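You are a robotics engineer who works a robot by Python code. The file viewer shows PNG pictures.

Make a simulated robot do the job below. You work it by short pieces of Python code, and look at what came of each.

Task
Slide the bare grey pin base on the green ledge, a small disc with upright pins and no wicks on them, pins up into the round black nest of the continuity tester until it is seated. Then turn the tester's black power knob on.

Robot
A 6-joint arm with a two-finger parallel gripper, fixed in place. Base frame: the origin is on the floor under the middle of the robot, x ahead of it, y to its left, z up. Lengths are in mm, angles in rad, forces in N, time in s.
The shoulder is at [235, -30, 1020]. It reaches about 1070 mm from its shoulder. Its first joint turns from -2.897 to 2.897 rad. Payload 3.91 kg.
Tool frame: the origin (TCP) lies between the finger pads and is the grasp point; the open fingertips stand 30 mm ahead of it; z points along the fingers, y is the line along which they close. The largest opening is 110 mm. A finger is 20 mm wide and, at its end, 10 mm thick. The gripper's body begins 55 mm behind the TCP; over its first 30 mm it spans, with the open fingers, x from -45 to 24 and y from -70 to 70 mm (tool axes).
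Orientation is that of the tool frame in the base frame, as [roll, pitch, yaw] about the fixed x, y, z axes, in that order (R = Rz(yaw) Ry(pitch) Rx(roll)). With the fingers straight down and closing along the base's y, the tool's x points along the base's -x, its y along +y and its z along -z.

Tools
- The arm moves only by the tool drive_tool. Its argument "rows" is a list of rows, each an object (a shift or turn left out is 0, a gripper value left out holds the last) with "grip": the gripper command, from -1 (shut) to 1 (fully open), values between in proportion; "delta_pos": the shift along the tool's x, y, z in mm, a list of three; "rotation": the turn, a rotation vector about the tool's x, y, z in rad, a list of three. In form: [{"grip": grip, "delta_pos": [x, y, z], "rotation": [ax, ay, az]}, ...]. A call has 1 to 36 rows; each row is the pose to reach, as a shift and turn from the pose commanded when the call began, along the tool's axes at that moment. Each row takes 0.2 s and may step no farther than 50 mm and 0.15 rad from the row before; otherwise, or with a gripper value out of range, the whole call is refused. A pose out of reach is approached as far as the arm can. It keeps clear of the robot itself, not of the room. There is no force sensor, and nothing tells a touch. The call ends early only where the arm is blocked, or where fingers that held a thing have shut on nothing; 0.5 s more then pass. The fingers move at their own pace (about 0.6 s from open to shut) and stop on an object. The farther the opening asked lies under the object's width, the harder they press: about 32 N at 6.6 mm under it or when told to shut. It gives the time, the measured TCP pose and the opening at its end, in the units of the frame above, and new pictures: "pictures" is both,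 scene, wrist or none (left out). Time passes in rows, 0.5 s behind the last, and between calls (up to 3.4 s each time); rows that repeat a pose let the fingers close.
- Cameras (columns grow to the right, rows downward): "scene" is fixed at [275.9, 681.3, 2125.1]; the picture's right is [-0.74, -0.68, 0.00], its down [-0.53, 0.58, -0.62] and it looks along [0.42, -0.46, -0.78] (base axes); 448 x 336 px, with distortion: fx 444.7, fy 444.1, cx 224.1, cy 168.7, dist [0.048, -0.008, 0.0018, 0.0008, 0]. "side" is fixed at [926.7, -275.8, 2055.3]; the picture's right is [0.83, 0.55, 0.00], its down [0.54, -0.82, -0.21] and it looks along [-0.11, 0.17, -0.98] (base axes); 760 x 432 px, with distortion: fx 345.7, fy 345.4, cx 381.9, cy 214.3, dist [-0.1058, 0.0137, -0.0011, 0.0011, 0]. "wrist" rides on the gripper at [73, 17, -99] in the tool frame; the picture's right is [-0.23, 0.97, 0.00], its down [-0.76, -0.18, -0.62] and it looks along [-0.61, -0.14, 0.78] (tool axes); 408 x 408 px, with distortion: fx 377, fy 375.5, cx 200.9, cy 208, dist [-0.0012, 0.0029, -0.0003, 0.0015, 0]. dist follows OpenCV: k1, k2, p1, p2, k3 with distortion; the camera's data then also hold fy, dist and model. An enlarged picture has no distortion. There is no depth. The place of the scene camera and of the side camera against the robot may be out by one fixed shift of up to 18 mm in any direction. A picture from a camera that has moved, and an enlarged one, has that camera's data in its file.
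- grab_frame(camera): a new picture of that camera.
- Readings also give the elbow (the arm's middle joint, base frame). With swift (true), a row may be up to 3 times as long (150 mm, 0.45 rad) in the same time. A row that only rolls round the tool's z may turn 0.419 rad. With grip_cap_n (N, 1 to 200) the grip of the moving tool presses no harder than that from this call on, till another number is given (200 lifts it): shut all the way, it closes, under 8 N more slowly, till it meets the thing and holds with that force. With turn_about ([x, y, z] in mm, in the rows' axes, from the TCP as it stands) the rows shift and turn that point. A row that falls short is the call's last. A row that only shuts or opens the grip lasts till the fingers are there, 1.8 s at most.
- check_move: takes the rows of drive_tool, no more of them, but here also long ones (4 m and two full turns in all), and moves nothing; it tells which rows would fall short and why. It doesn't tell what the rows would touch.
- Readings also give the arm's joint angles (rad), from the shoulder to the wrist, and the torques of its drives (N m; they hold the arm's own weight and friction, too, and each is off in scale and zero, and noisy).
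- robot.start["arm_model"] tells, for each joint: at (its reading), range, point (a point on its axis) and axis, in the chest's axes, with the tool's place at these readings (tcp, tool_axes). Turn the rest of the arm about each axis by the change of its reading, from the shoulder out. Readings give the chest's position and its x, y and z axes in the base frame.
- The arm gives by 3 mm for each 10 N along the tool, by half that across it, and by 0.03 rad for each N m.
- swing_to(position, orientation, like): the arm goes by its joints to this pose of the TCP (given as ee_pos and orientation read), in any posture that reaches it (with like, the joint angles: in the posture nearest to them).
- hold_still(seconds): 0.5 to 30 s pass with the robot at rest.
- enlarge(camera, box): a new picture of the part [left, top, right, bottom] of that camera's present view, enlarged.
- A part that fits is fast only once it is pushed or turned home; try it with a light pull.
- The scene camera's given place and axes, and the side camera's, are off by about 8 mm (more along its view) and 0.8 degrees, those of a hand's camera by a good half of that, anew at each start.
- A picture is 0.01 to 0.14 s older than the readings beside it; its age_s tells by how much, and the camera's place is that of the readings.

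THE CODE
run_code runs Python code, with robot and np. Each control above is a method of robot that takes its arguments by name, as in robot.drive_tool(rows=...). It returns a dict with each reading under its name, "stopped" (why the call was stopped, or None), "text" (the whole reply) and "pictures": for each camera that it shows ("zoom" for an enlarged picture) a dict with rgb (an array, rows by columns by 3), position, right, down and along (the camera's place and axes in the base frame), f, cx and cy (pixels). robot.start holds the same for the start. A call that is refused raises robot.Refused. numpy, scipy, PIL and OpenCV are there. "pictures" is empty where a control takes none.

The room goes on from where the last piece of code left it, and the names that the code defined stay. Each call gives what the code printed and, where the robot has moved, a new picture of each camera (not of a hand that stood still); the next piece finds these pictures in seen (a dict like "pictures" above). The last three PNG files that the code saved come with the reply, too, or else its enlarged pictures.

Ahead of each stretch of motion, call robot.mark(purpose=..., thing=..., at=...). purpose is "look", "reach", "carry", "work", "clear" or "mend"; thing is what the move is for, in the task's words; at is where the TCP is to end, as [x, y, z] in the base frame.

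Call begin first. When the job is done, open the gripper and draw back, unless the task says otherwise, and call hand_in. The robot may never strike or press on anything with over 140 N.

Request:
begin()

```text
The code runs in /workdir/runs/start0.
clock: 0.0
ee_pos: [574.0, 248.4, 1079.4]
orientation: [-3.141, 0.0, -3.141]
width: 110.0
joint angles: [-0.688, -0.005, 0.0, 2.066, 0.0, 1.08, 0.689]
joint torques: [-1.59, -10.9, 0.53, -12.47, 0.1, -0.14, 0.09]
elbow: [262.8, -4.5, 1447.7]
chest position: [235.4, -0.4, 1021.2]
chest axes: [[1.0, -0.0002, -0.0001], [0.0002, 1.0, 0.0], [0.0001, 0.0, 1.0]]
at 0 s; pictures: scene, wrist, side
```

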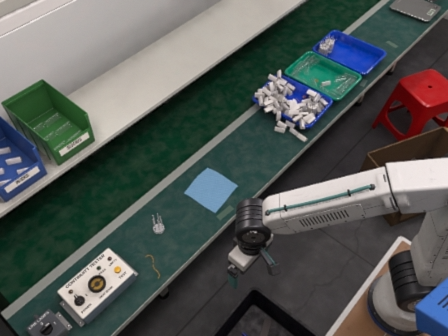

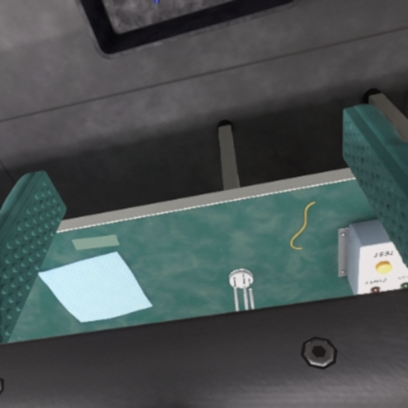

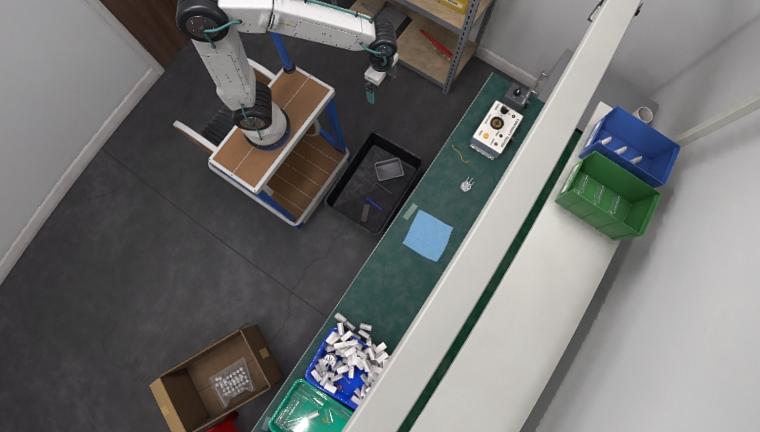

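```python
from PIL import Image
import cv2, json
print(robot.start.keys())
print(robot.start['text'])
print(robot.start['arm_model'])
for k,v in robot.start['pictures'].items():
    print(k,{a:b for a,b in v.items() if a!='rgb'})
def save(p,name):
    Image.fromarray(p['rgb'].astype(np.uint8)).save(name)
z1=robot.enlarge(camera='scene',box=[40,230,150,335]); z2=robot.enlarge(camera='side',box=[450,80,550,180]); z3=robot.enlarge(camera='scene',box=[130,195,190,255])
for i,z in enumerate([z1,z2,z3]):
    p=z['pictures']['zoom']; print(p['rgb'].shape,{a:b for a,b in p.items() if a!='rgb'}); save(p,f'z{i}.png')
```

```text
dict_keys(['stopped', 'text', 'clock', 'ee_pos', 'orientation', 'width', 'joint angles', 'joint torques', 'elbow', 'chest position', 'chest axes', 'pictures', 'arm_model'])
clock: 0.0
ee_pos: [574.0, 248.4, 1079.4]
orientation: [-3.141, 0.0, -3.141]
width: 110.0
joint angles: [-0.688, -0.005, 0.0, 2.066, 0.0, 1.08, 0.689]
joint torques: [-1.59, -10.9, 0.53, -12.47, 0.1, -0.14, 0.09]
elbow: [262.8, -4.5, 1447.7]
chest position: [235.4, -0.4, 1021.2]
chest axes: [[1.0, -0.0002, -0.0001], [0.0002, 1.0, 0.0], [0.0001, 0.0, 1.0]]
{'at': [-0.68836, -0.00559, 0.0, 2.0663, -0.00035, 1.08088, 0.68871], 'range': [[-2.86234, 2.86234], [-1.46608, 2.05949], [0.0, 0.0], [0.03491, 2.56563], [-2.86234, 2.86234], [-2.00713, 2.00713], [-3.00197, 3.00197]], 'point': [[-0.1, -30.0, -149.9], [-0.1, -30.0, 0.1], [-0.7, -30.5, 129.1], [30.0, -5.3, 430.3], [138.8, 84.2, 402.1], [338.0, 248.1, 264.5], [338.1, 248.1, 194.5]], 'axis': [[0.0001, 0.0, -1.0], [-0.6353, 0.7723, 0.0], [0.0, 0.0, 0.0], [-0.6353, 0.7723, 0.0], [0.6815, 0.5606, -0.4705], [-0.6354, 0.7722, -0.0003], [0.0003, -0.0001, -1.0]], 'slides': [False, False, False, False, False, False, False], 'tcp': [338.1, 248.1,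 59.5], 'tool_axes': [[-1.0, 0.0002, -0.0003], [0.0002, 1.0, -0.0001], [0.0003, -0.0001, -1.0]]}
scene {'position': array([ 275.9,  681.3, 2125.1]), 'right': array([-0.7365, -0.6764,  0.    ]), 'down': array([-0.5305,  0.5777, -0.6204]), 'along': array([ 0.4196, -0.4569, -0.7843]), 'f': 444.7, 'cx': 224.1, 'cy': 168.7, 'fy': 444.1, 'dist': array([ 0.048 , -0.008 ,  0.0018,  0.0008,  0.    ]), 'model': 'radial', 'age_s': 0.044}
wrist {'position': array([ 499.4,  265.3, 1178.9]), 'right': array([ 2.273e-01,  9.739e-01, -4.000e-04]), 'down': array([ 0.7616, -0.1774,  0.6233]), 'along': array([ 0.6069, -0.142 , -0.782 ]), 'f': 377.0, 'cx': 200.9, 'cy': 208.0, 'fy': 375.5, 'dist': array([-0.0012,  0.0029, -0.0003,  0.0015,  0.    ]), 'model': 'radial', 'age_s': 0.04}
side {'position': array([ 926.7, -275.8, 2055.3]), 'right': array([0.8336, 0.5524, 0.    ]), 'down': array([ 0.5403, -0.8154, -0.2081]), 'along': array([-0.1149,  0.1735, -0.9781]), 'f': 345.7, 'cx': 381.9, 'cy': 214.3, 'fy': 345.4, 'dist': array([-0.1058,  0.0137, -0.0011,  0.0011,  0.    ]), 'model': 'radial', 'age_s': 0.037}
(333, 448, 3) {'position': array([ 275.9,  681.3, 2125.1]), 'right': array([-0.7365, -0.6764,  0.    ]), 'down': array([-0.5305,  0.5777, -0.6204]), 'along': array([ 0.4196, -0.4569, -0.7843]), 'f': 1419.8, 'cx': 632.7, 'cy': -193.9, 'age_s': 0.044}
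(434, 760, 3) {'position': array([ 926.7, -275.8, 2055.3]), 'right': array([0.8336, 0.5524, 0.    ]), 'down': array([ 0.5403, -0.8154, -0.2081]), 'along': array([-0.1149,  0.1735, -0.9781]), 'f': 1425.2, 'cx': -121.6, 'cy': 576.4, 'age_s': 0.037}
(333, 448, 3) {'position': array([ 275.9,  681.3, 2125.1]), 'right': array([-0.7365, -0.6764,  0.    ]), 'down': array([-0.5305,  0.5777, -0.6204]), 'along': array([ 0.4196, -0.4569, -0.7843]), 'f': 2467.9, 'cx': 578.7, 'cy': -145.6, 'age_s': 0.044}
at 0 s; pictures: z0.png, z1.png, z2.png
```

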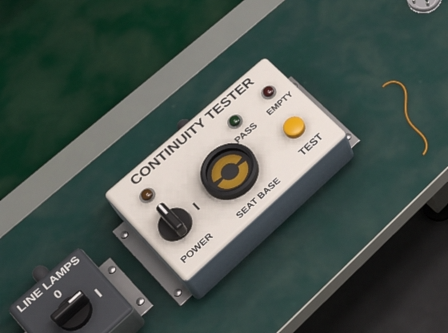

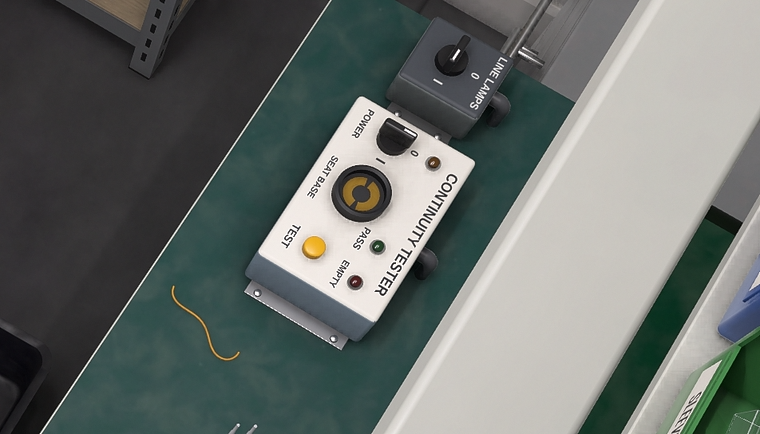

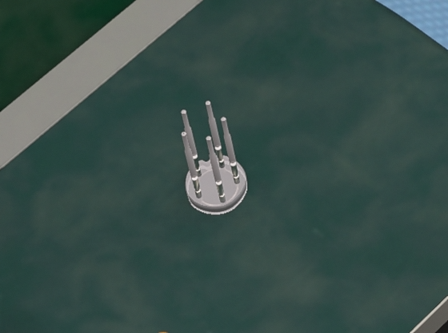

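```python
def zoom(cam,cx,cy,h,name=None,asp=None):
    W,H={'scene':(448,336),'side':(760,432),'wrist':(408,408)}[cam]
    w=h*W/H
    r=robot.enlarge(camera=cam,box=[int(round(cx-w/2)),int(round(cy-h/2)),int(round(cx+w/2)),int(round(cy+h/2))])
    p=r['pictures']['zoom']
    if name: big(p,name)
    return p
def big(p,name,s=2):
    im=Image.fromarray(p['rgb'].astype(np.uint8)); im=im.resize((im.width*s,im.height*s),Image.BICUBIC); im.save(name)
def info(p): return {a:b for a,b in p.items() if a!='rgb'}
bs=zoom('scene',158,223,40,'a.png'); bd=zoom('side',467,185,36,'b.png'); bw=zoom('wrist',242,290,60,'c.png')
for p in (bs,bd,bw): print(p['rgb'].shape,info(p))
```

```text
(333, 448, 3) {'position': array([ 275.9,  681.3, 2125.1]), 'right': array([-0.7365, -0.6764,  0.    ]), 'down': array([-0.5305,  0.5777, -0.6204]), 'along': array([ 0.4196, -0.4569, -0.7843]), 'f': 3696.3, 'cx': 772.1, 'cy': -284.4, 'age_s': 0.044}
(434, 760, 3) {'position': array([ 926.7, -275.8, 2055.3]), 'right': array([0.8336, 0.5524, 0.    ]), 'down': array([ 0.5403, -0.8154, -0.2081]), 'along': array([-0.1149,  0.1735, -0.9781]), 'f': 4015.1, 'cx': -618.2, 'cy': 561.0, 'age_s': 0.037}
(408, 408, 3) {'position': array([ 499.4,  265.3, 1178.9]), 'right': array([ 2.273e-01,  9.739e-01, -4.000e-04]), 'down': array([ 0.7616, -0.1774,  0.6233]), 'along': array([ 0.6069, -0.142 , -0.782 ]), 'f': 2552.3, 'cx': -73.9, 'cy': -353.5, 'age_s': 0.04}
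at 0 s; pictures: a.png, b.png, c.png
```

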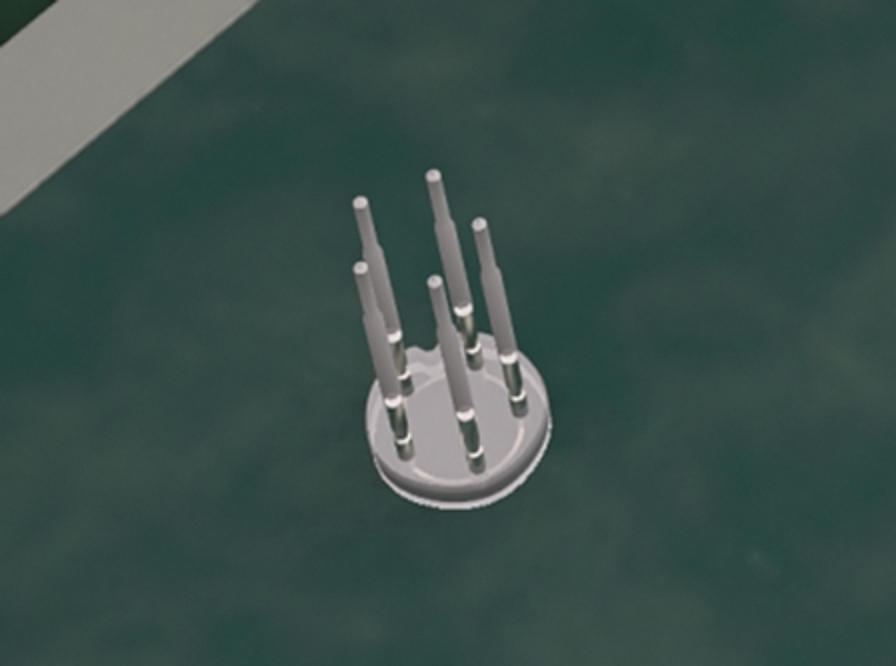

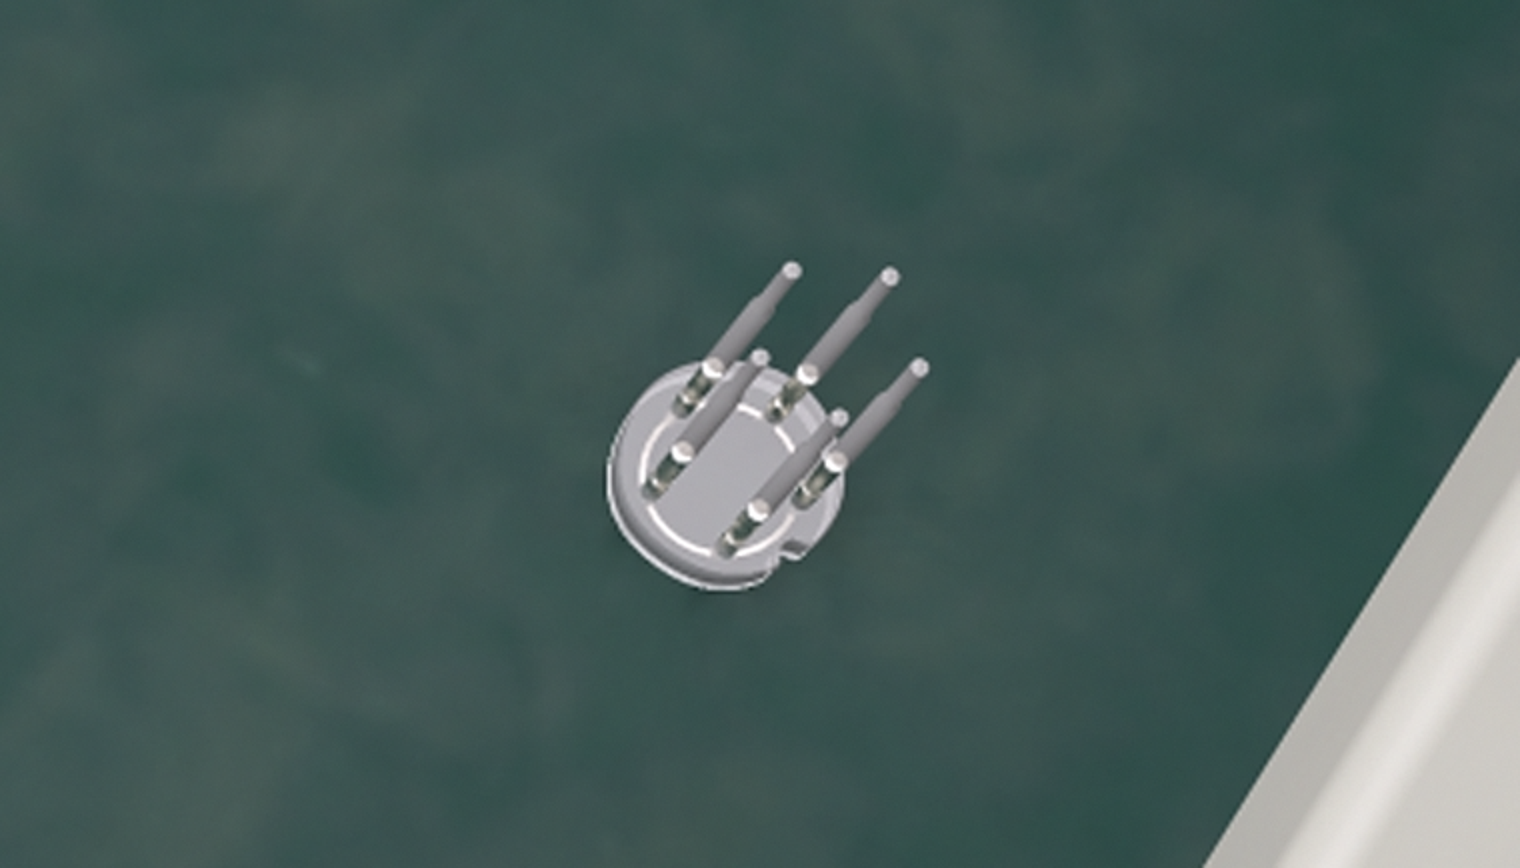

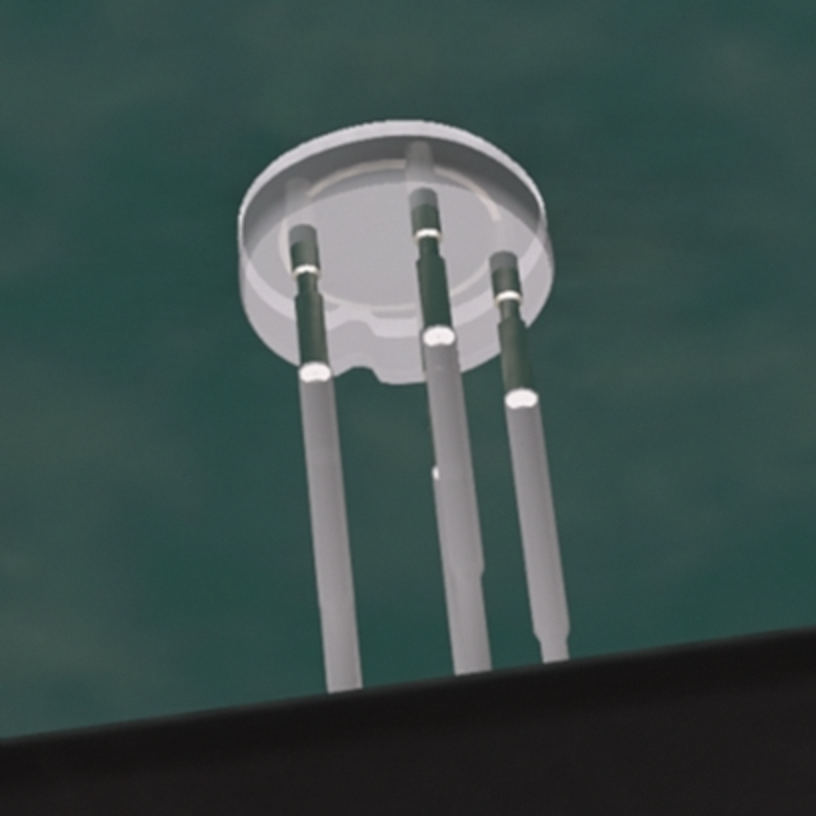

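```python
ns=zoom('scene',92,289,44,'a.png'); nd=zoom('side',500,118,36,'b.png'); tw=zoom('wrist',368,255,80,'c.png')
for p in (ns,nd,tw): print(p['rgb'].shape,info(p))
```

```text
(333, 448, 3) {'position': array([ 275.9,  681.3, 2125.1]), 'right': array([-0.7365, -0.6764,  0.    ]), 'down': array([-0.5305,  0.5777, -0.6204]), 'along': array([ 0.4196, -0.4569, -0.7843]), 'f': 3380.2, 'cx': 1220.5, 'cy': -740.7, 'age_s': 0.044}
(434, 760, 3) {'position': array([ 926.7, -275.8, 2055.3]), 'right': array([0.8336, 0.5524, 0.    ]), 'down': array([ 0.5403, -0.8154, -0.2081]), 'along': array([-0.1149,  0.1735, -0.9781]), 'f': 3880.8, 'cx': -976.9, 'cy': 1323.3, 'age_s': 0.037}
(408, 408, 3) {'position': array([ 499.4,  265.3, 1178.9]), 'right': array([ 2.273e-01,  9.739e-01, -4.000e-04]), 'down': array([ 0.7616, -0.1774,  0.6233]), 'along': array([ 0.6069, -0.142 , -0.782 ]), 'f': 1916.9, 'cx': -643.9, 'cy': -36.0, 'age_s': 0.04}
at 0 s; pictures: a.png, b.png, c.png
```

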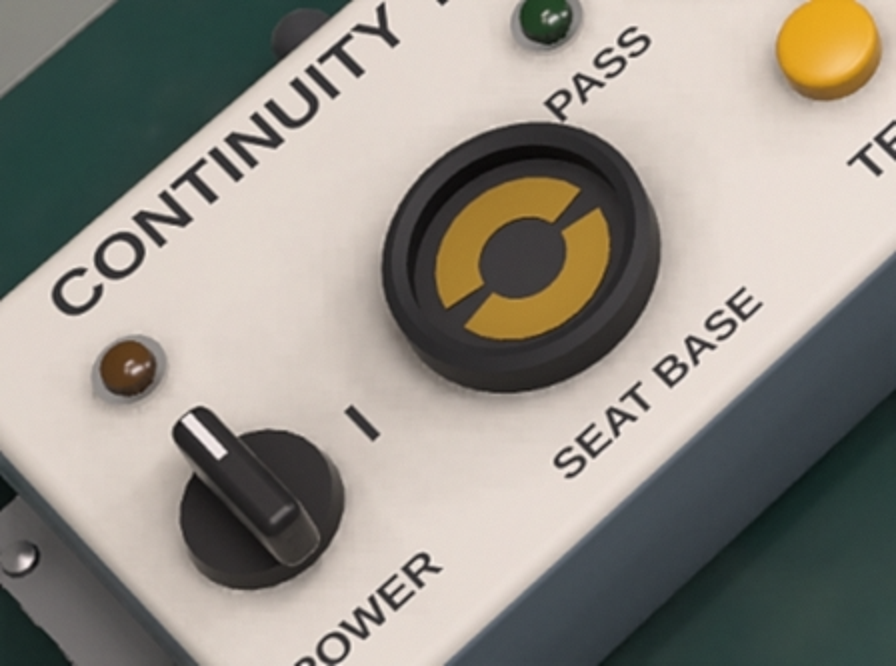

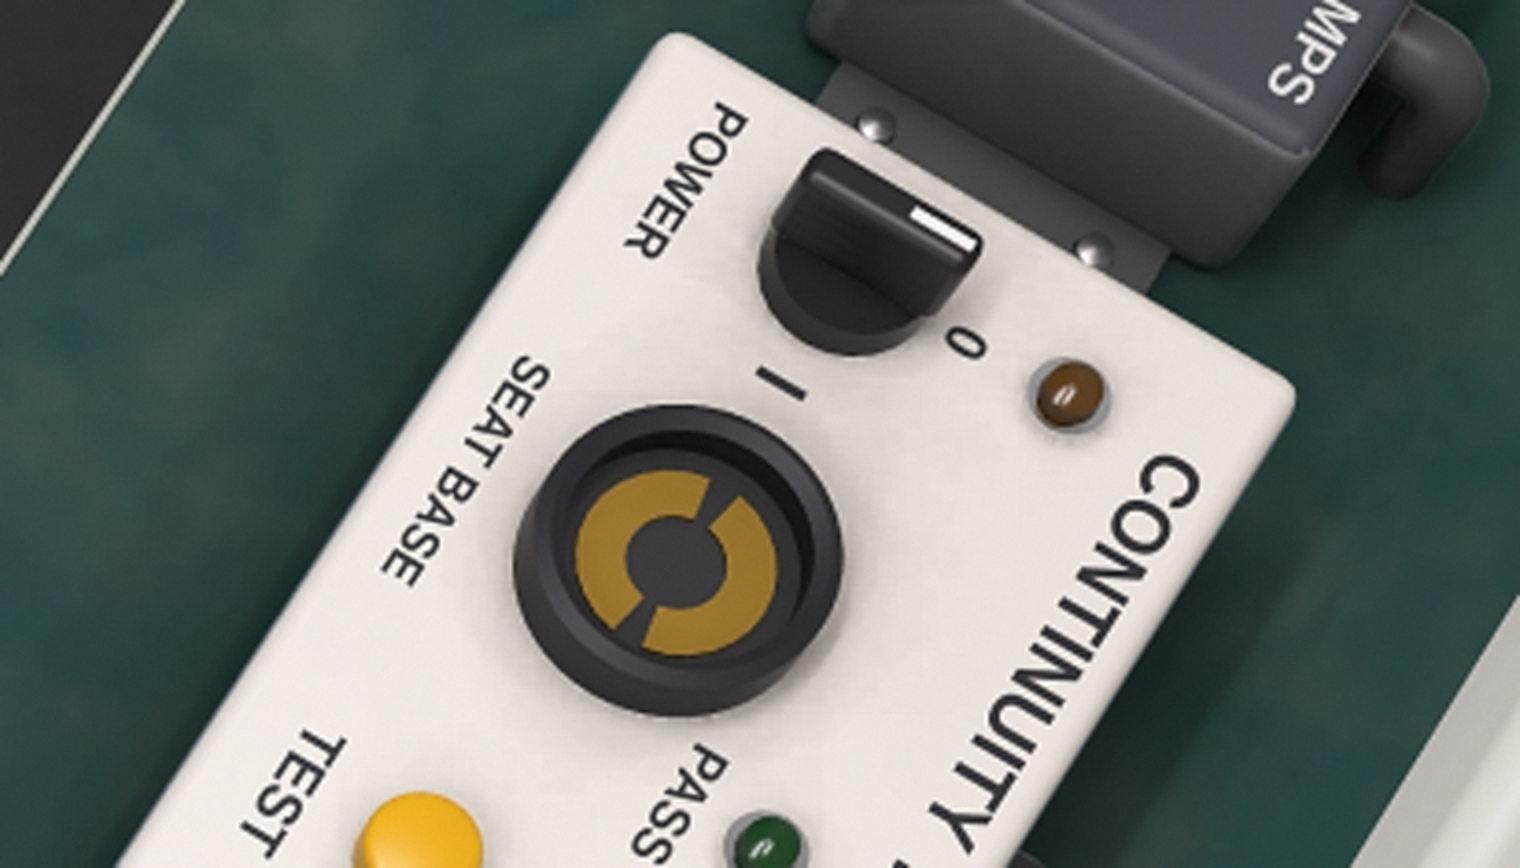

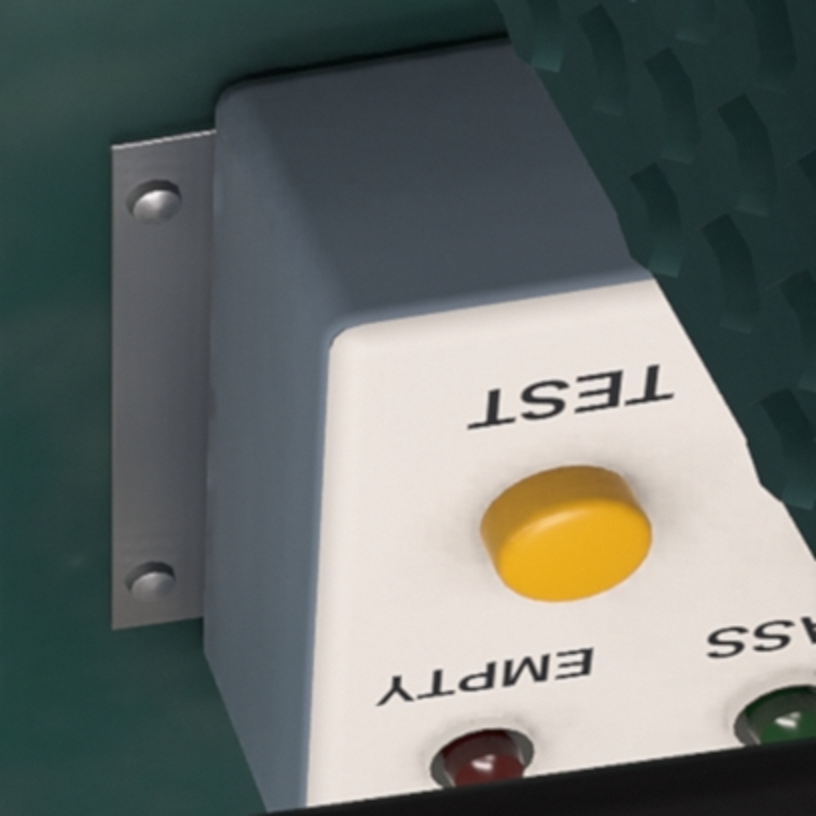

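```python
def ray(p,u,v,s=2):
    u=(u+0.5)/s-0.5; v=(v+0.5)/s-0.5
    fy=p.get('fy',p['f'])
    if 'dist' in p:
        K=np.array([[p['f'],0,p['cx']],[0,fy,p['cy']],[0,0,1]])
        x,y=cv2.undistortPoints(np.array([[[u,v]]],float),K,np.array(p['dist']))[0,0]
    else: x=(u-p['cx'])/p['f']; y=(v-p['cy'])/fy
    d=p['along']+x*p['right']+y*p['down']
    return np.array(p['position'],float),d/np.linalg.norm(d)
def tri(*rs):
    A=np.zeros((3,3));b=np.zeros(3)
    for o,d in rs:
        M=np.eye(3)-np.outer(d,d);A+=M;b+=M@o
    X=np.linalg.solve(A,b)
    return X.round(1),[round(float(np.linalg.norm(np.cross(X-o,d))),1) for o,d in rs]
def onz(r,z):
    o,d=r; return o+d*(z-o[2])/d[2]
def proj(p,X,s=2):
    d=np.array(X,float)-p['position']; z=d@p['along']
    u=p['cx']+p['f']*(d@p['right'])/z; v=p['cy']+p.get('fy',p['f'])*(d@p['down'])/z
    return np.stack([(u+.5)*s-.5,(v+.5)*s-.5],-1)
print('nest floor',tri(ray(ns,522,258),ray(nd,676,562)))
print('white mark',tri(ray(ns,204,436),ray(nd,944,229)))
print('I',tri(ray(ns,362,423),ray(nd,781,383)))
print('amber',tri(ray(ns,128,367),ray(nd,1070,395)))
print('green',tri(ray(ns,546,18),ray(nd,767,847),ray(tw,790,725)))
print('yellow',tri(ray(ns,826,38),ray(nd,424,845),ray(tw,569,547)))
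# pin tips
sc=[(433,176),(360,203),(360,268),(435,282),(479,224)]
sd=[(839,417),(920,367),(890,276),(792,270),(760,356)]
for a,b in zip(sc,sd): print('tip',tri(ray(bs,*a),ray(bd,*b)))
sc2=[(463,310),(393,336),(393,402),(466,414),(509,358)]
sd2=[(758,510),(836,461),(807,374),(713,368),(682,452)]
w2=[None,None,(521,398),(439,335),(315,372)]
for a,b,c in zip(sc2,sd2,w2):
    print('ring',tri(ray(bs,*a),ray(bd,*b)), tri(ray(bs,*a),ray(bd,*b),ray(bw,*c)) if c else '')
print('disc',tri(ray(bs,460,425),ray(bd,724,479),ray(bw,392,225)))
```

```text
nest floor (array([961.1, 515.9, 801.8]), [5.1, 5.1])
white mark (array([968.3, 584.9, 820.3]), [4.8, 4.8])
I (array([959.6, 559.6, 796.1]), [4.9, 4.9])
amber (array([1003.5,  584.9,  798. ]), [5.2, 5.2])
green (array([1002.4,  472.9,  805.2]), [9.2, 5.9, 9.5])
yellow (array([952.4, 437.2, 808.6]), [8.6, 5.7, 9.0])
tip (array([999.7, 223.8, 829.2]), [6.5, 6.5])
tip (array([1006.2,  238.3,  828.7]), [6.4, 6.4])
tip (array([994.5, 248.8, 828.6]), [6.4, 6.4])
tip (array([980.8, 240.8, 828.8]), [6.2, 6.2])
tip (array([984. , 225.4, 829.5]), [6.4, 6.4])
ring (array([999.6, 223.7, 776.7]), [6.4, 6.4]) 
ring (array([1005.9,  238.2,  776.6]), [6.3, 6.3]) 
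ring (array([994.3, 248.8, 775.9]), [6.3, 6.3]) (array([993.6, 242.9, 779.4]), [10.9, 4.7, 10.2])
ring (array([980.6, 240.6, 776.6]), [6.1, 6.1]) (array([979.9, 234.9, 779.8]), [10.7, 4.5, 10.0])
ring (array([983.8, 225.2, 776.8]), [6.2, 6.2]) (array([983. , 219.5, 780.2]), [10.9, 4.4, 10.1])
disc (array([992.4, 229.5, 752.3]), [10.4, 4.5, 9.9])
at 0 s; pictures: none, as the robot has not moved
```

```python
gs=zoom('scene',250,255,90,'a.png'); gd=zoom('side',378,72,80,'b.png')
w0=robot.grab_frame(camera='wrist')['pictures']['wrist']; big(w0,'c.png')
print(info(gs),info(gd))
```

```text
{'position': array([ 275.9,  681.3, 2125.1]), 'right': array([-0.7365, -0.6764,  0.    ]), 'down': array([-0.5305,  0.5777, -0.6204]), 'along': array([ 0.4196, -0.4569, -0.7843]), 'f': 1653.4, 'cx': 128.1, 'cy': -153.3, 'age_s': 0.044} {'position': array([ 926.7, -275.8, 2055.3]), 'right': array([0.8336, 0.5524, 0.    ]), 'down': array([ 0.5403, -0.8154, -0.2081]), 'along': array([-0.1149,  0.1735, -0.9781]), 'f': 1755.2, 'cx': 401.4, 'cy': 958.5, 'age_s': 0.037}
at 0 s; pictures: a.png, b.png, c.png
```

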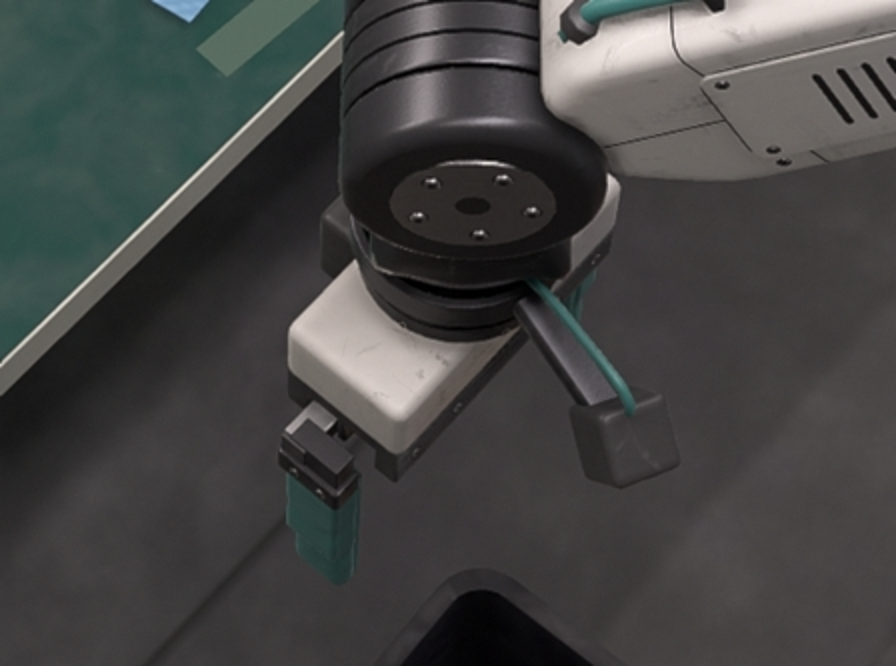

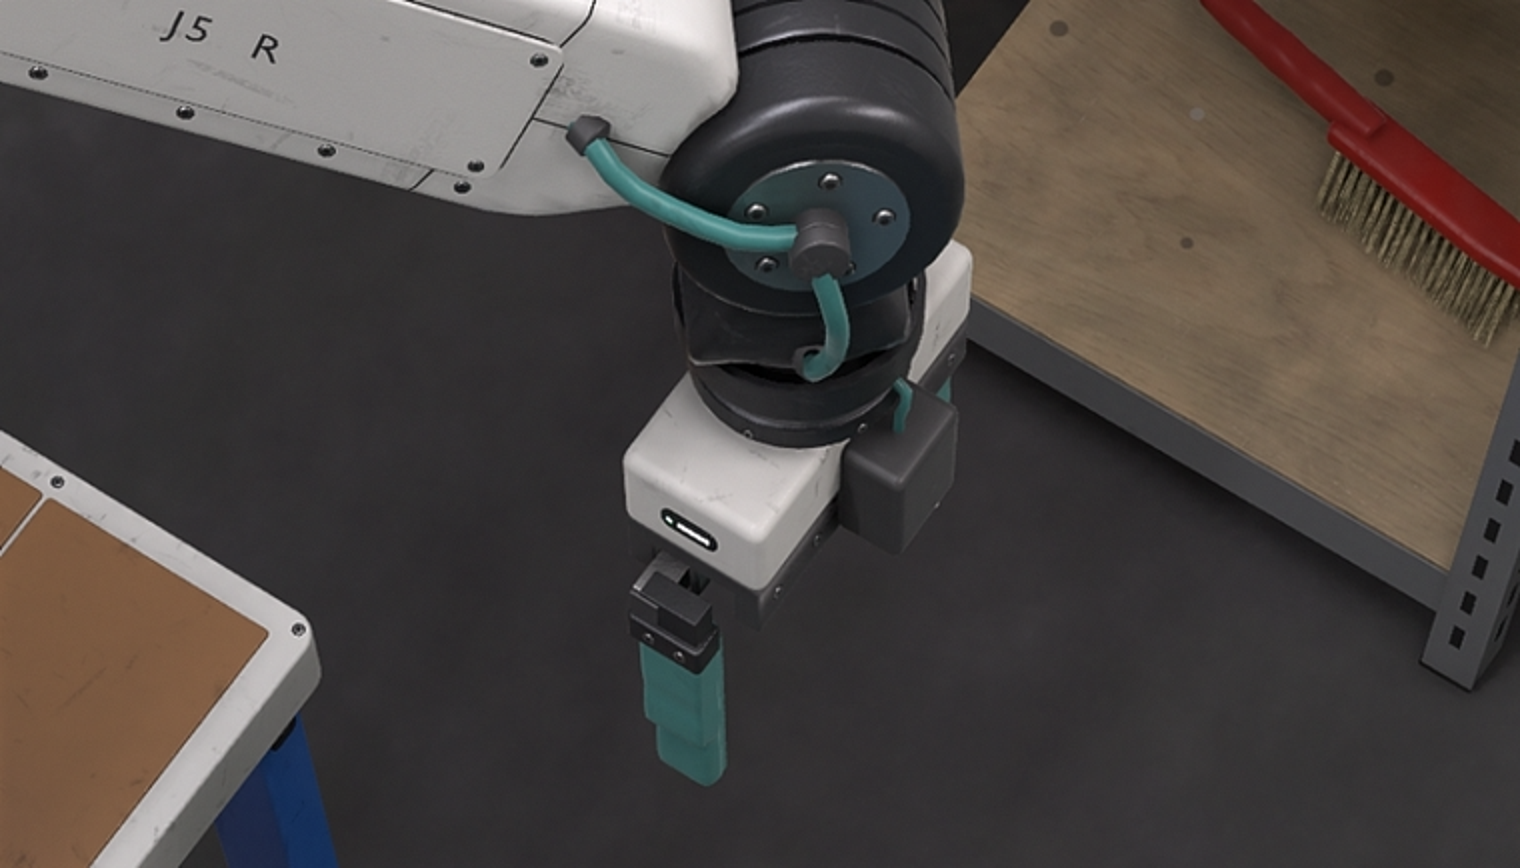

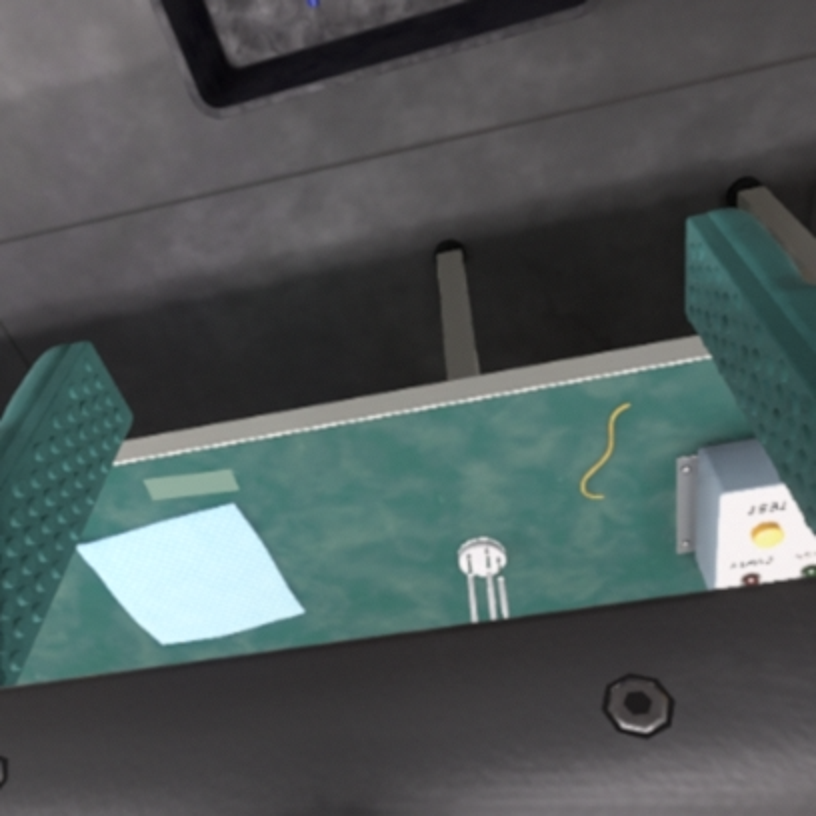

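```python
from scipy.spatial.transform import Rotation as Rot, Slerp
from scipy.optimize import least_squares
am=robot.start['arm_model']; chest=np.array(robot.start['chest position'])
def fk(q):
    R=np.eye(3); t=np.zeros(3); pts=[]
    for i in range(7):
        a=np.array(am['axis'][i]); p=np.array(am['point'][i])
        pts.append((R@p+t+chest,R@a))
        if np.linalg.norm(a)<.5: continue
        Ri=Rot.from_rotvec(a/np.linalg.norm(a)*(q[i]-am['at'][i])).as_matrix()
        t=R@(p-Ri@p)+t; R=R@Ri
    return R@np.array(am['tcp'])+t+chest, R@np.array(am['tool_axes']).T, pts
def ik(P,R,q0):
    idx=[0,1,3,4,5,6]
    def f(x):
        q=np.zeros(7);q[idx]=x; p,r,_=fk(q)
        return np.r_[p-P,200*Rot.from_matrix(R.T@r).as_rotvec()]
    s=least_squares(f,np.array(q0)[idx]); q=np.zeros(7); q[idx]=s.x
    return q,np.linalg.norm(s.fun)
R0=np.diag([-1.,1,-1])
def Rz(d): return Rot.from_euler('z',d,degrees=True).as_matrix()
def tool(az,tilt,roll=0):
    return Rz(az)@Rot.from_euler('y',-tilt,degrees=True).as_matrix()@R0@Rz(roll)
print(tool(30,18).round(2))
def pose(r): return np.array(r['ee_pos'],float),Rot.from_euler('xyz',r['orientation']).as_matrix()
P0,Rs=pose(robot.start); print(P0,robot.start['orientation'],fk(robot.start['joint angles'])[0])
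def row(Pc,Rc,P,R,g=None):
    d={'delta_pos':(Rc.T@(np.array(P)-Pc)).tolist(),'rotation':Rot.from_matrix(Rc.T@R).as_rotvec().tolist()}
    if g is not None: d['grip']=float(g)
    return d
for t in (0,12,15,18,22):
    R=tool(30,t); P=np.array([960,506,850])-12*R[:,2]
    print(t,ik(P,R,am['at'])); print(robot.check_move(rows=[row(P0,Rs,P,R)])['text'])
def box(x0,x1,y0,y1,z0,z1):
    c=np.array([[x,y,z] for x in(x0,x1) for y in (y0,y1) for z in (z0,z1)],float)
    return [(c[i],c[j]) for i in range(8) for j in range(i) if bin(i^j).count('1')==1]
def overlay(p,P,R,w,name):
    im=np.array(Image.fromarray(p['rgb'].astype(np.uint8)).resize((p['rgb'].shape[1]*2,p['rgb'].shape[0]*2),Image.BICUBIC))
    E=box(-10,10,w/2,w/2+10,-30,30)+box(-10,10,-w/2-10,-w/2,-30,30)+box(-24,24,-63,63,-105,-55)
    for a,b in E:
        A=P+R@a;B=P+R@b
        if min((A-p['position'])@p['along'],(B-p['position'])@p['along'])<5: continue
        cv2.line(im,tuple(proj(p,A).astype(int).tolist()),tuple(proj(p,B).astype(int).tolist()),(255,0,0),1,cv2.LINE_AA)
    Image.fromarray(im).save(name)
overlay(gs,P0,Rs,110,'a.png');overlay(gd,P0,Rs,110,'b.png');overlay(w0,P0,Rs,110,'c.png')
```

```text
[[-0.82 -0.5   0.27]
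 [-0.48  0.87  0.15]
 [-0.31  0.   -0.95]]
[ 574.   248.4 1079.4] [-3.141, 0.0, -3.141] [ 573.81224212  247.83457778 1080.56138544]
0 (array([-6.37218776e-01,  1.42426171e+00,  0.00000000e+00,  1.91787897e-01,
       -6.21006946e-05,  1.42862651e+00,  1.13626270e-01]), np.float64(27.14151417824875))
would fall short: row 1 (row 1: the arm is stretched; short by 43.0 mm and 0.035 rad; no clear posture reaches the last pose from here; it does with the tool turned by [0.262, -0.454, 0.0] rad about the base axes)
12 (array([-0.64318629,  1.30797788,  0.        ,  0.43021714, -0.02671592,
        1.19570078,  0.12677554]), np.float64(4.218627553520272e-13))
every row is in reach
15 (array([-0.64474456,  1.22976532,  0.        ,  0.59167118, -0.0359062 ,
        1.06063247,  0.13458199]), np.float64(5.117980935659623e-13))
every row is in reach
18 (array([-0.64632115,  1.17698573,  0.        ,  0.70378043, -0.04659562,
        0.94956055,  0.14389112]), np.float64(5.176374658074866e-13))
every row is in reach
22 (array([-0.64844364,  1.12370545,  0.        ,  0.82150809, -0.0641279 ,
        0.81630647,  0.15977821]), np.float64(2.645328720139067e-13))
every row is in reach
at 0 s; pictures: scene, wrist, side, a.png, b.png, c.png
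```

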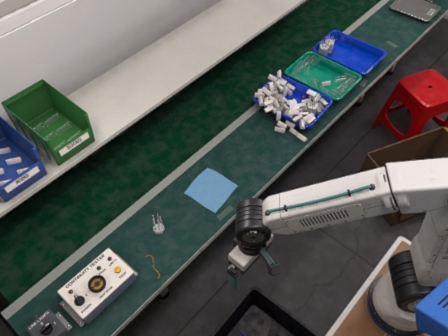

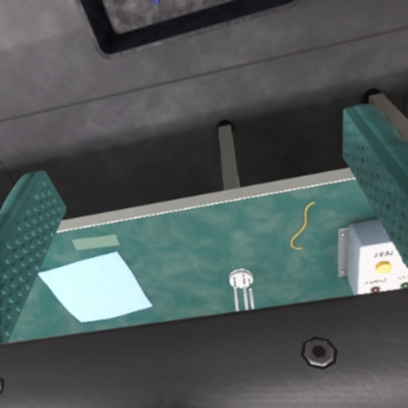

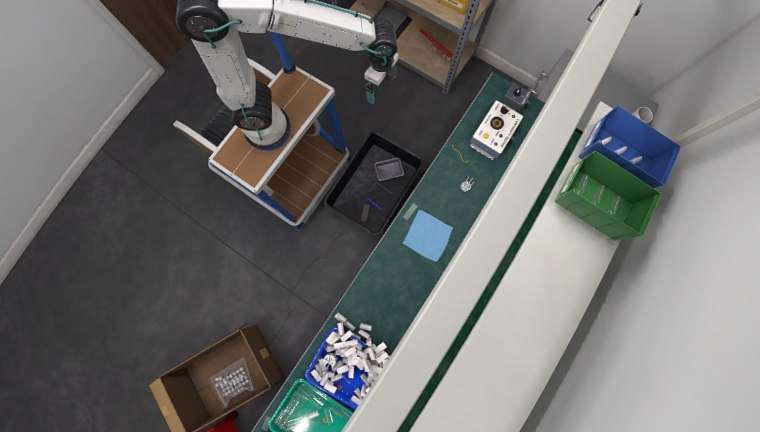

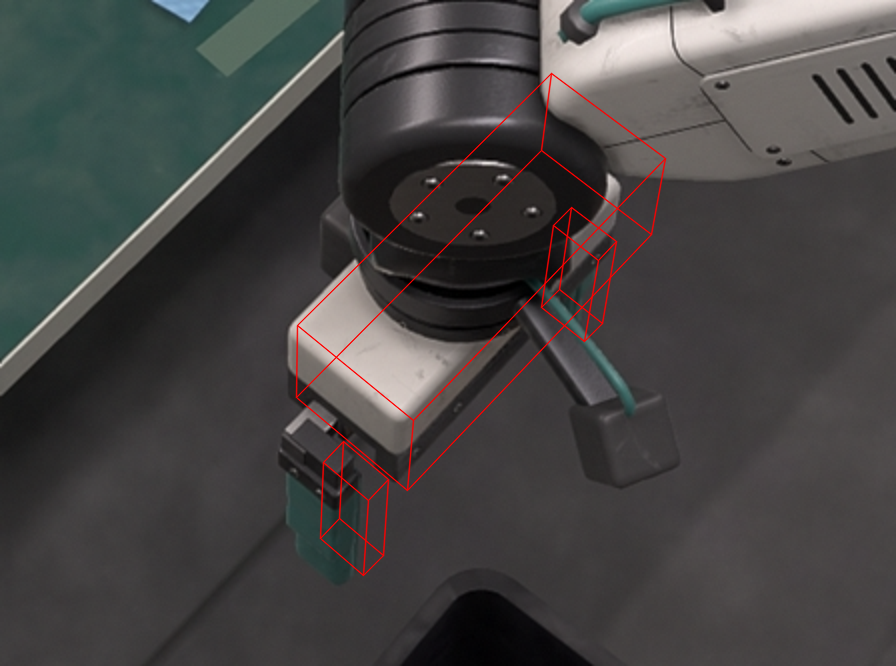

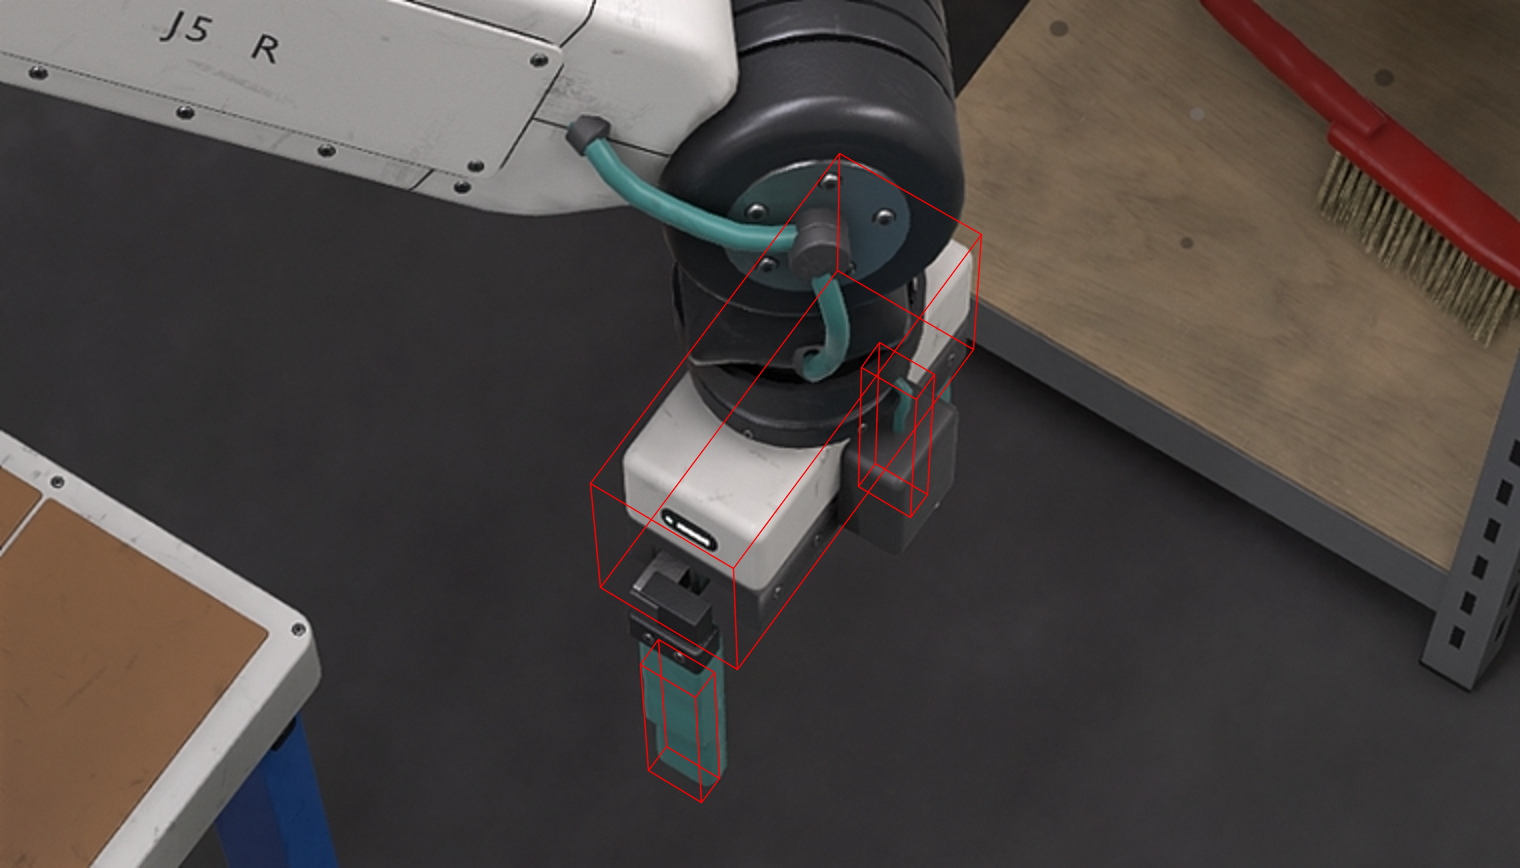

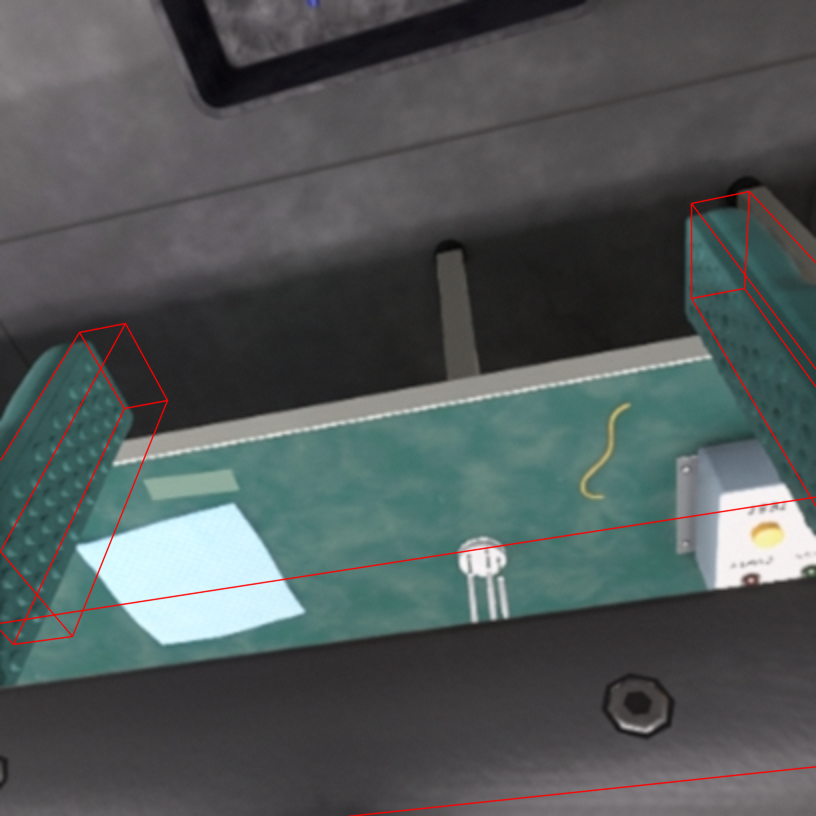

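```python
# extra still pictures for calibration
wl0=zoom('wrist',40,205,80); wr0=zoom('wrist',368,140,80)
Pc,Rc=P0.copy(),R0.copy(); gc=1.0
def G(w): return 2*w/110-1
def ease(n):
    t=np.arange(1,n+1)/n; return .5-.5*np.cos(np.pi*t)
def bez(pts,s):
    pts=[np.array(p,float) for p in pts]
    while len(pts)>1: pts=[a*(1-s)+b*s for a,b in zip(pts[:-1],pts[1:])]
    return pts[0]
def path(pts,R,n,g=None):
    sl=Slerp([0,1],Rot.from_matrix([Rc,R])); g=gc if g is None else g
    return [(bez([Pc]+list(pts),s),sl(min(s,1)).as_matrix(),gc+(g-gc)*s) for s in ease(n)]
log=[]
def run(ps,**k):
    global Pc,Rc,gc
    r=robot.drive_tool(rows=[row(Pc,Rc,*p) for p in ps],**k)
    Pc,Rc,gc=np.array(ps[-1][0],float),ps[-1][1],ps[-1][2]
    P,R=pose(r); log.append((Pc,Rc,r))
    print('stopped',r['stopped'],'P',P,'err',(P-Pc).round(1),'rot err',Rot.from_matrix(R@Rc.T).as_rotvec().round(4),'w',r['width'],'\n q',r['joint angles'],'tau',r['joint torques'])
    return r
Rg=tool(30,18)
Ppre=np.array([991,228,795])-100*Rg[:,2]+15*Rg[:,0]
ps=path([Ppre+np.array([-110,-25,110]),Ppre],Rg,16,G(60))
print(robot.check_move(rows=[row(Pc,Rc,*p) for p in ps])['text'], max(np.linalg.norm(a[0]-b[0]) for a,b in zip(ps[1:],ps[:-1])))
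robot.mark(purpose='reach',thing='bare grey pin base',at=Ppre.tolist())
r1=run(ps)
w1=robot.grab_frame(camera='wrist')['pictures']['wrist']; big(w1,'c.png'); print(info(w1))
```

```text
every row is in reach 43.891388059972535
stopped None P [950.9 203.7 885.7] err [-1.  -1.7  0.2] rot err [-0.0009  0.0008 -0.0031] w 60.1 
 q [-0.298, 0.752, 0.0, 1.463, 0.113, 0.625, -0.304] tau [-1.31, -24.26, 0.24, -11.33, 0.24, -0.44, -0.01]
{'position': array([857.2, 170.1, 956.7]), 'right': array([-0.2959,  0.9528,  0.0679]), 'down': array([0.5499, 0.1119, 0.8277]), 'along': array([ 0.7811,  0.2823, -0.557 ]), 'f': 377.0, 'cx': 200.9, 'cy': 208.0, 'fy': 375.5, 'dist': array([-0.0012,  0.0029, -0.0003,  0.0015,  0.    ]), 'model': 'radial', 'age_s': 0.019}
at 4 s; pictures: scene, wrist, side, c.png
```

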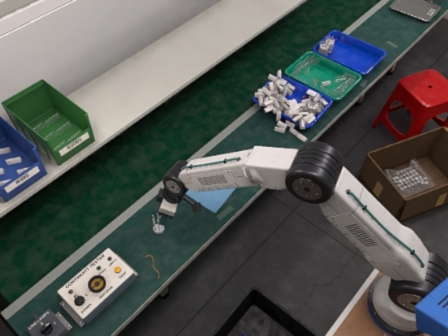

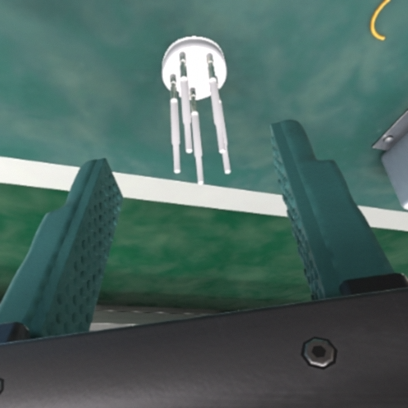

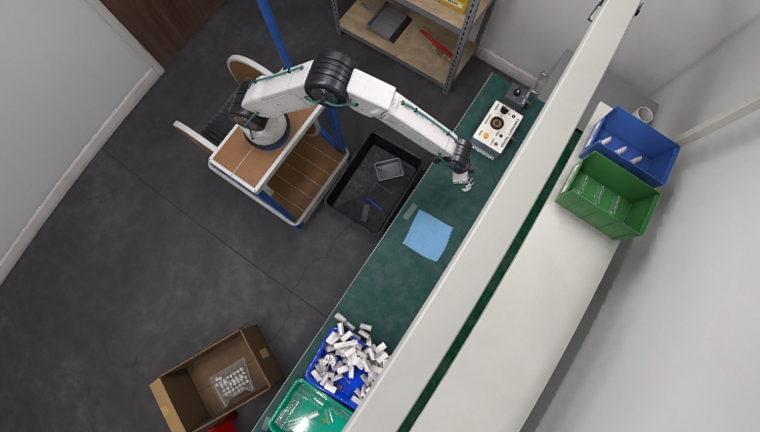

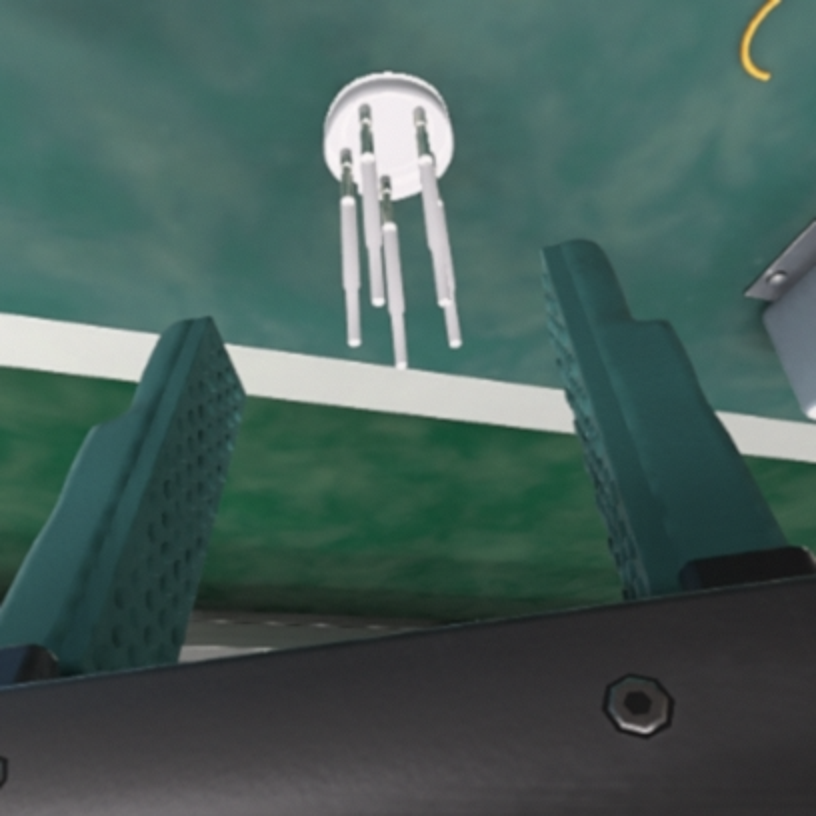

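```python
b1=zoom('wrist',196,110,160,'a.png'); wl1=zoom('wrist',85,200,100,'b.png'); wr1=zoom('wrist',300,160,100,'c.png')
for p in (b1,wl1,wr1): print(info(p))
```

```text
{'position': array([857.2, 170.1, 956.7]), 'right': array([-0.2959,  0.9528,  0.0679]), 'down': array([0.5499, 0.1119, 0.8277]), 'along': array([ 0.7811,  0.2823, -0.557 ]), 'f': 957.4, 'cx': 216.6, 'cy': 453.8, 'age_s': 0.019}
{'position': array([857.2, 170.1, 956.7]), 'right': array([-0.2959,  0.9528,  0.0679]), 'down': array([0.5499, 0.1119, 0.8277]), 'along': array([ 0.7811,  0.2823, -0.557 ]), 'f': 1529.8, 'cx': 674.9, 'cy': 236.4, 'age_s': 0.019}
{'position': array([857.2, 170.1, 956.7]), 'right': array([-0.2959,  0.9528,  0.0679]), 'down': array([0.5499, 0.1119, 0.8277]), 'along': array([ 0.7811,  0.2823, -0.557 ]), 'f': 1532.2, 'cx': -198.1, 'cy': 399.5, 'age_s': 0.019}
at 4 s; pictures: a.png, b.png, c.png
```

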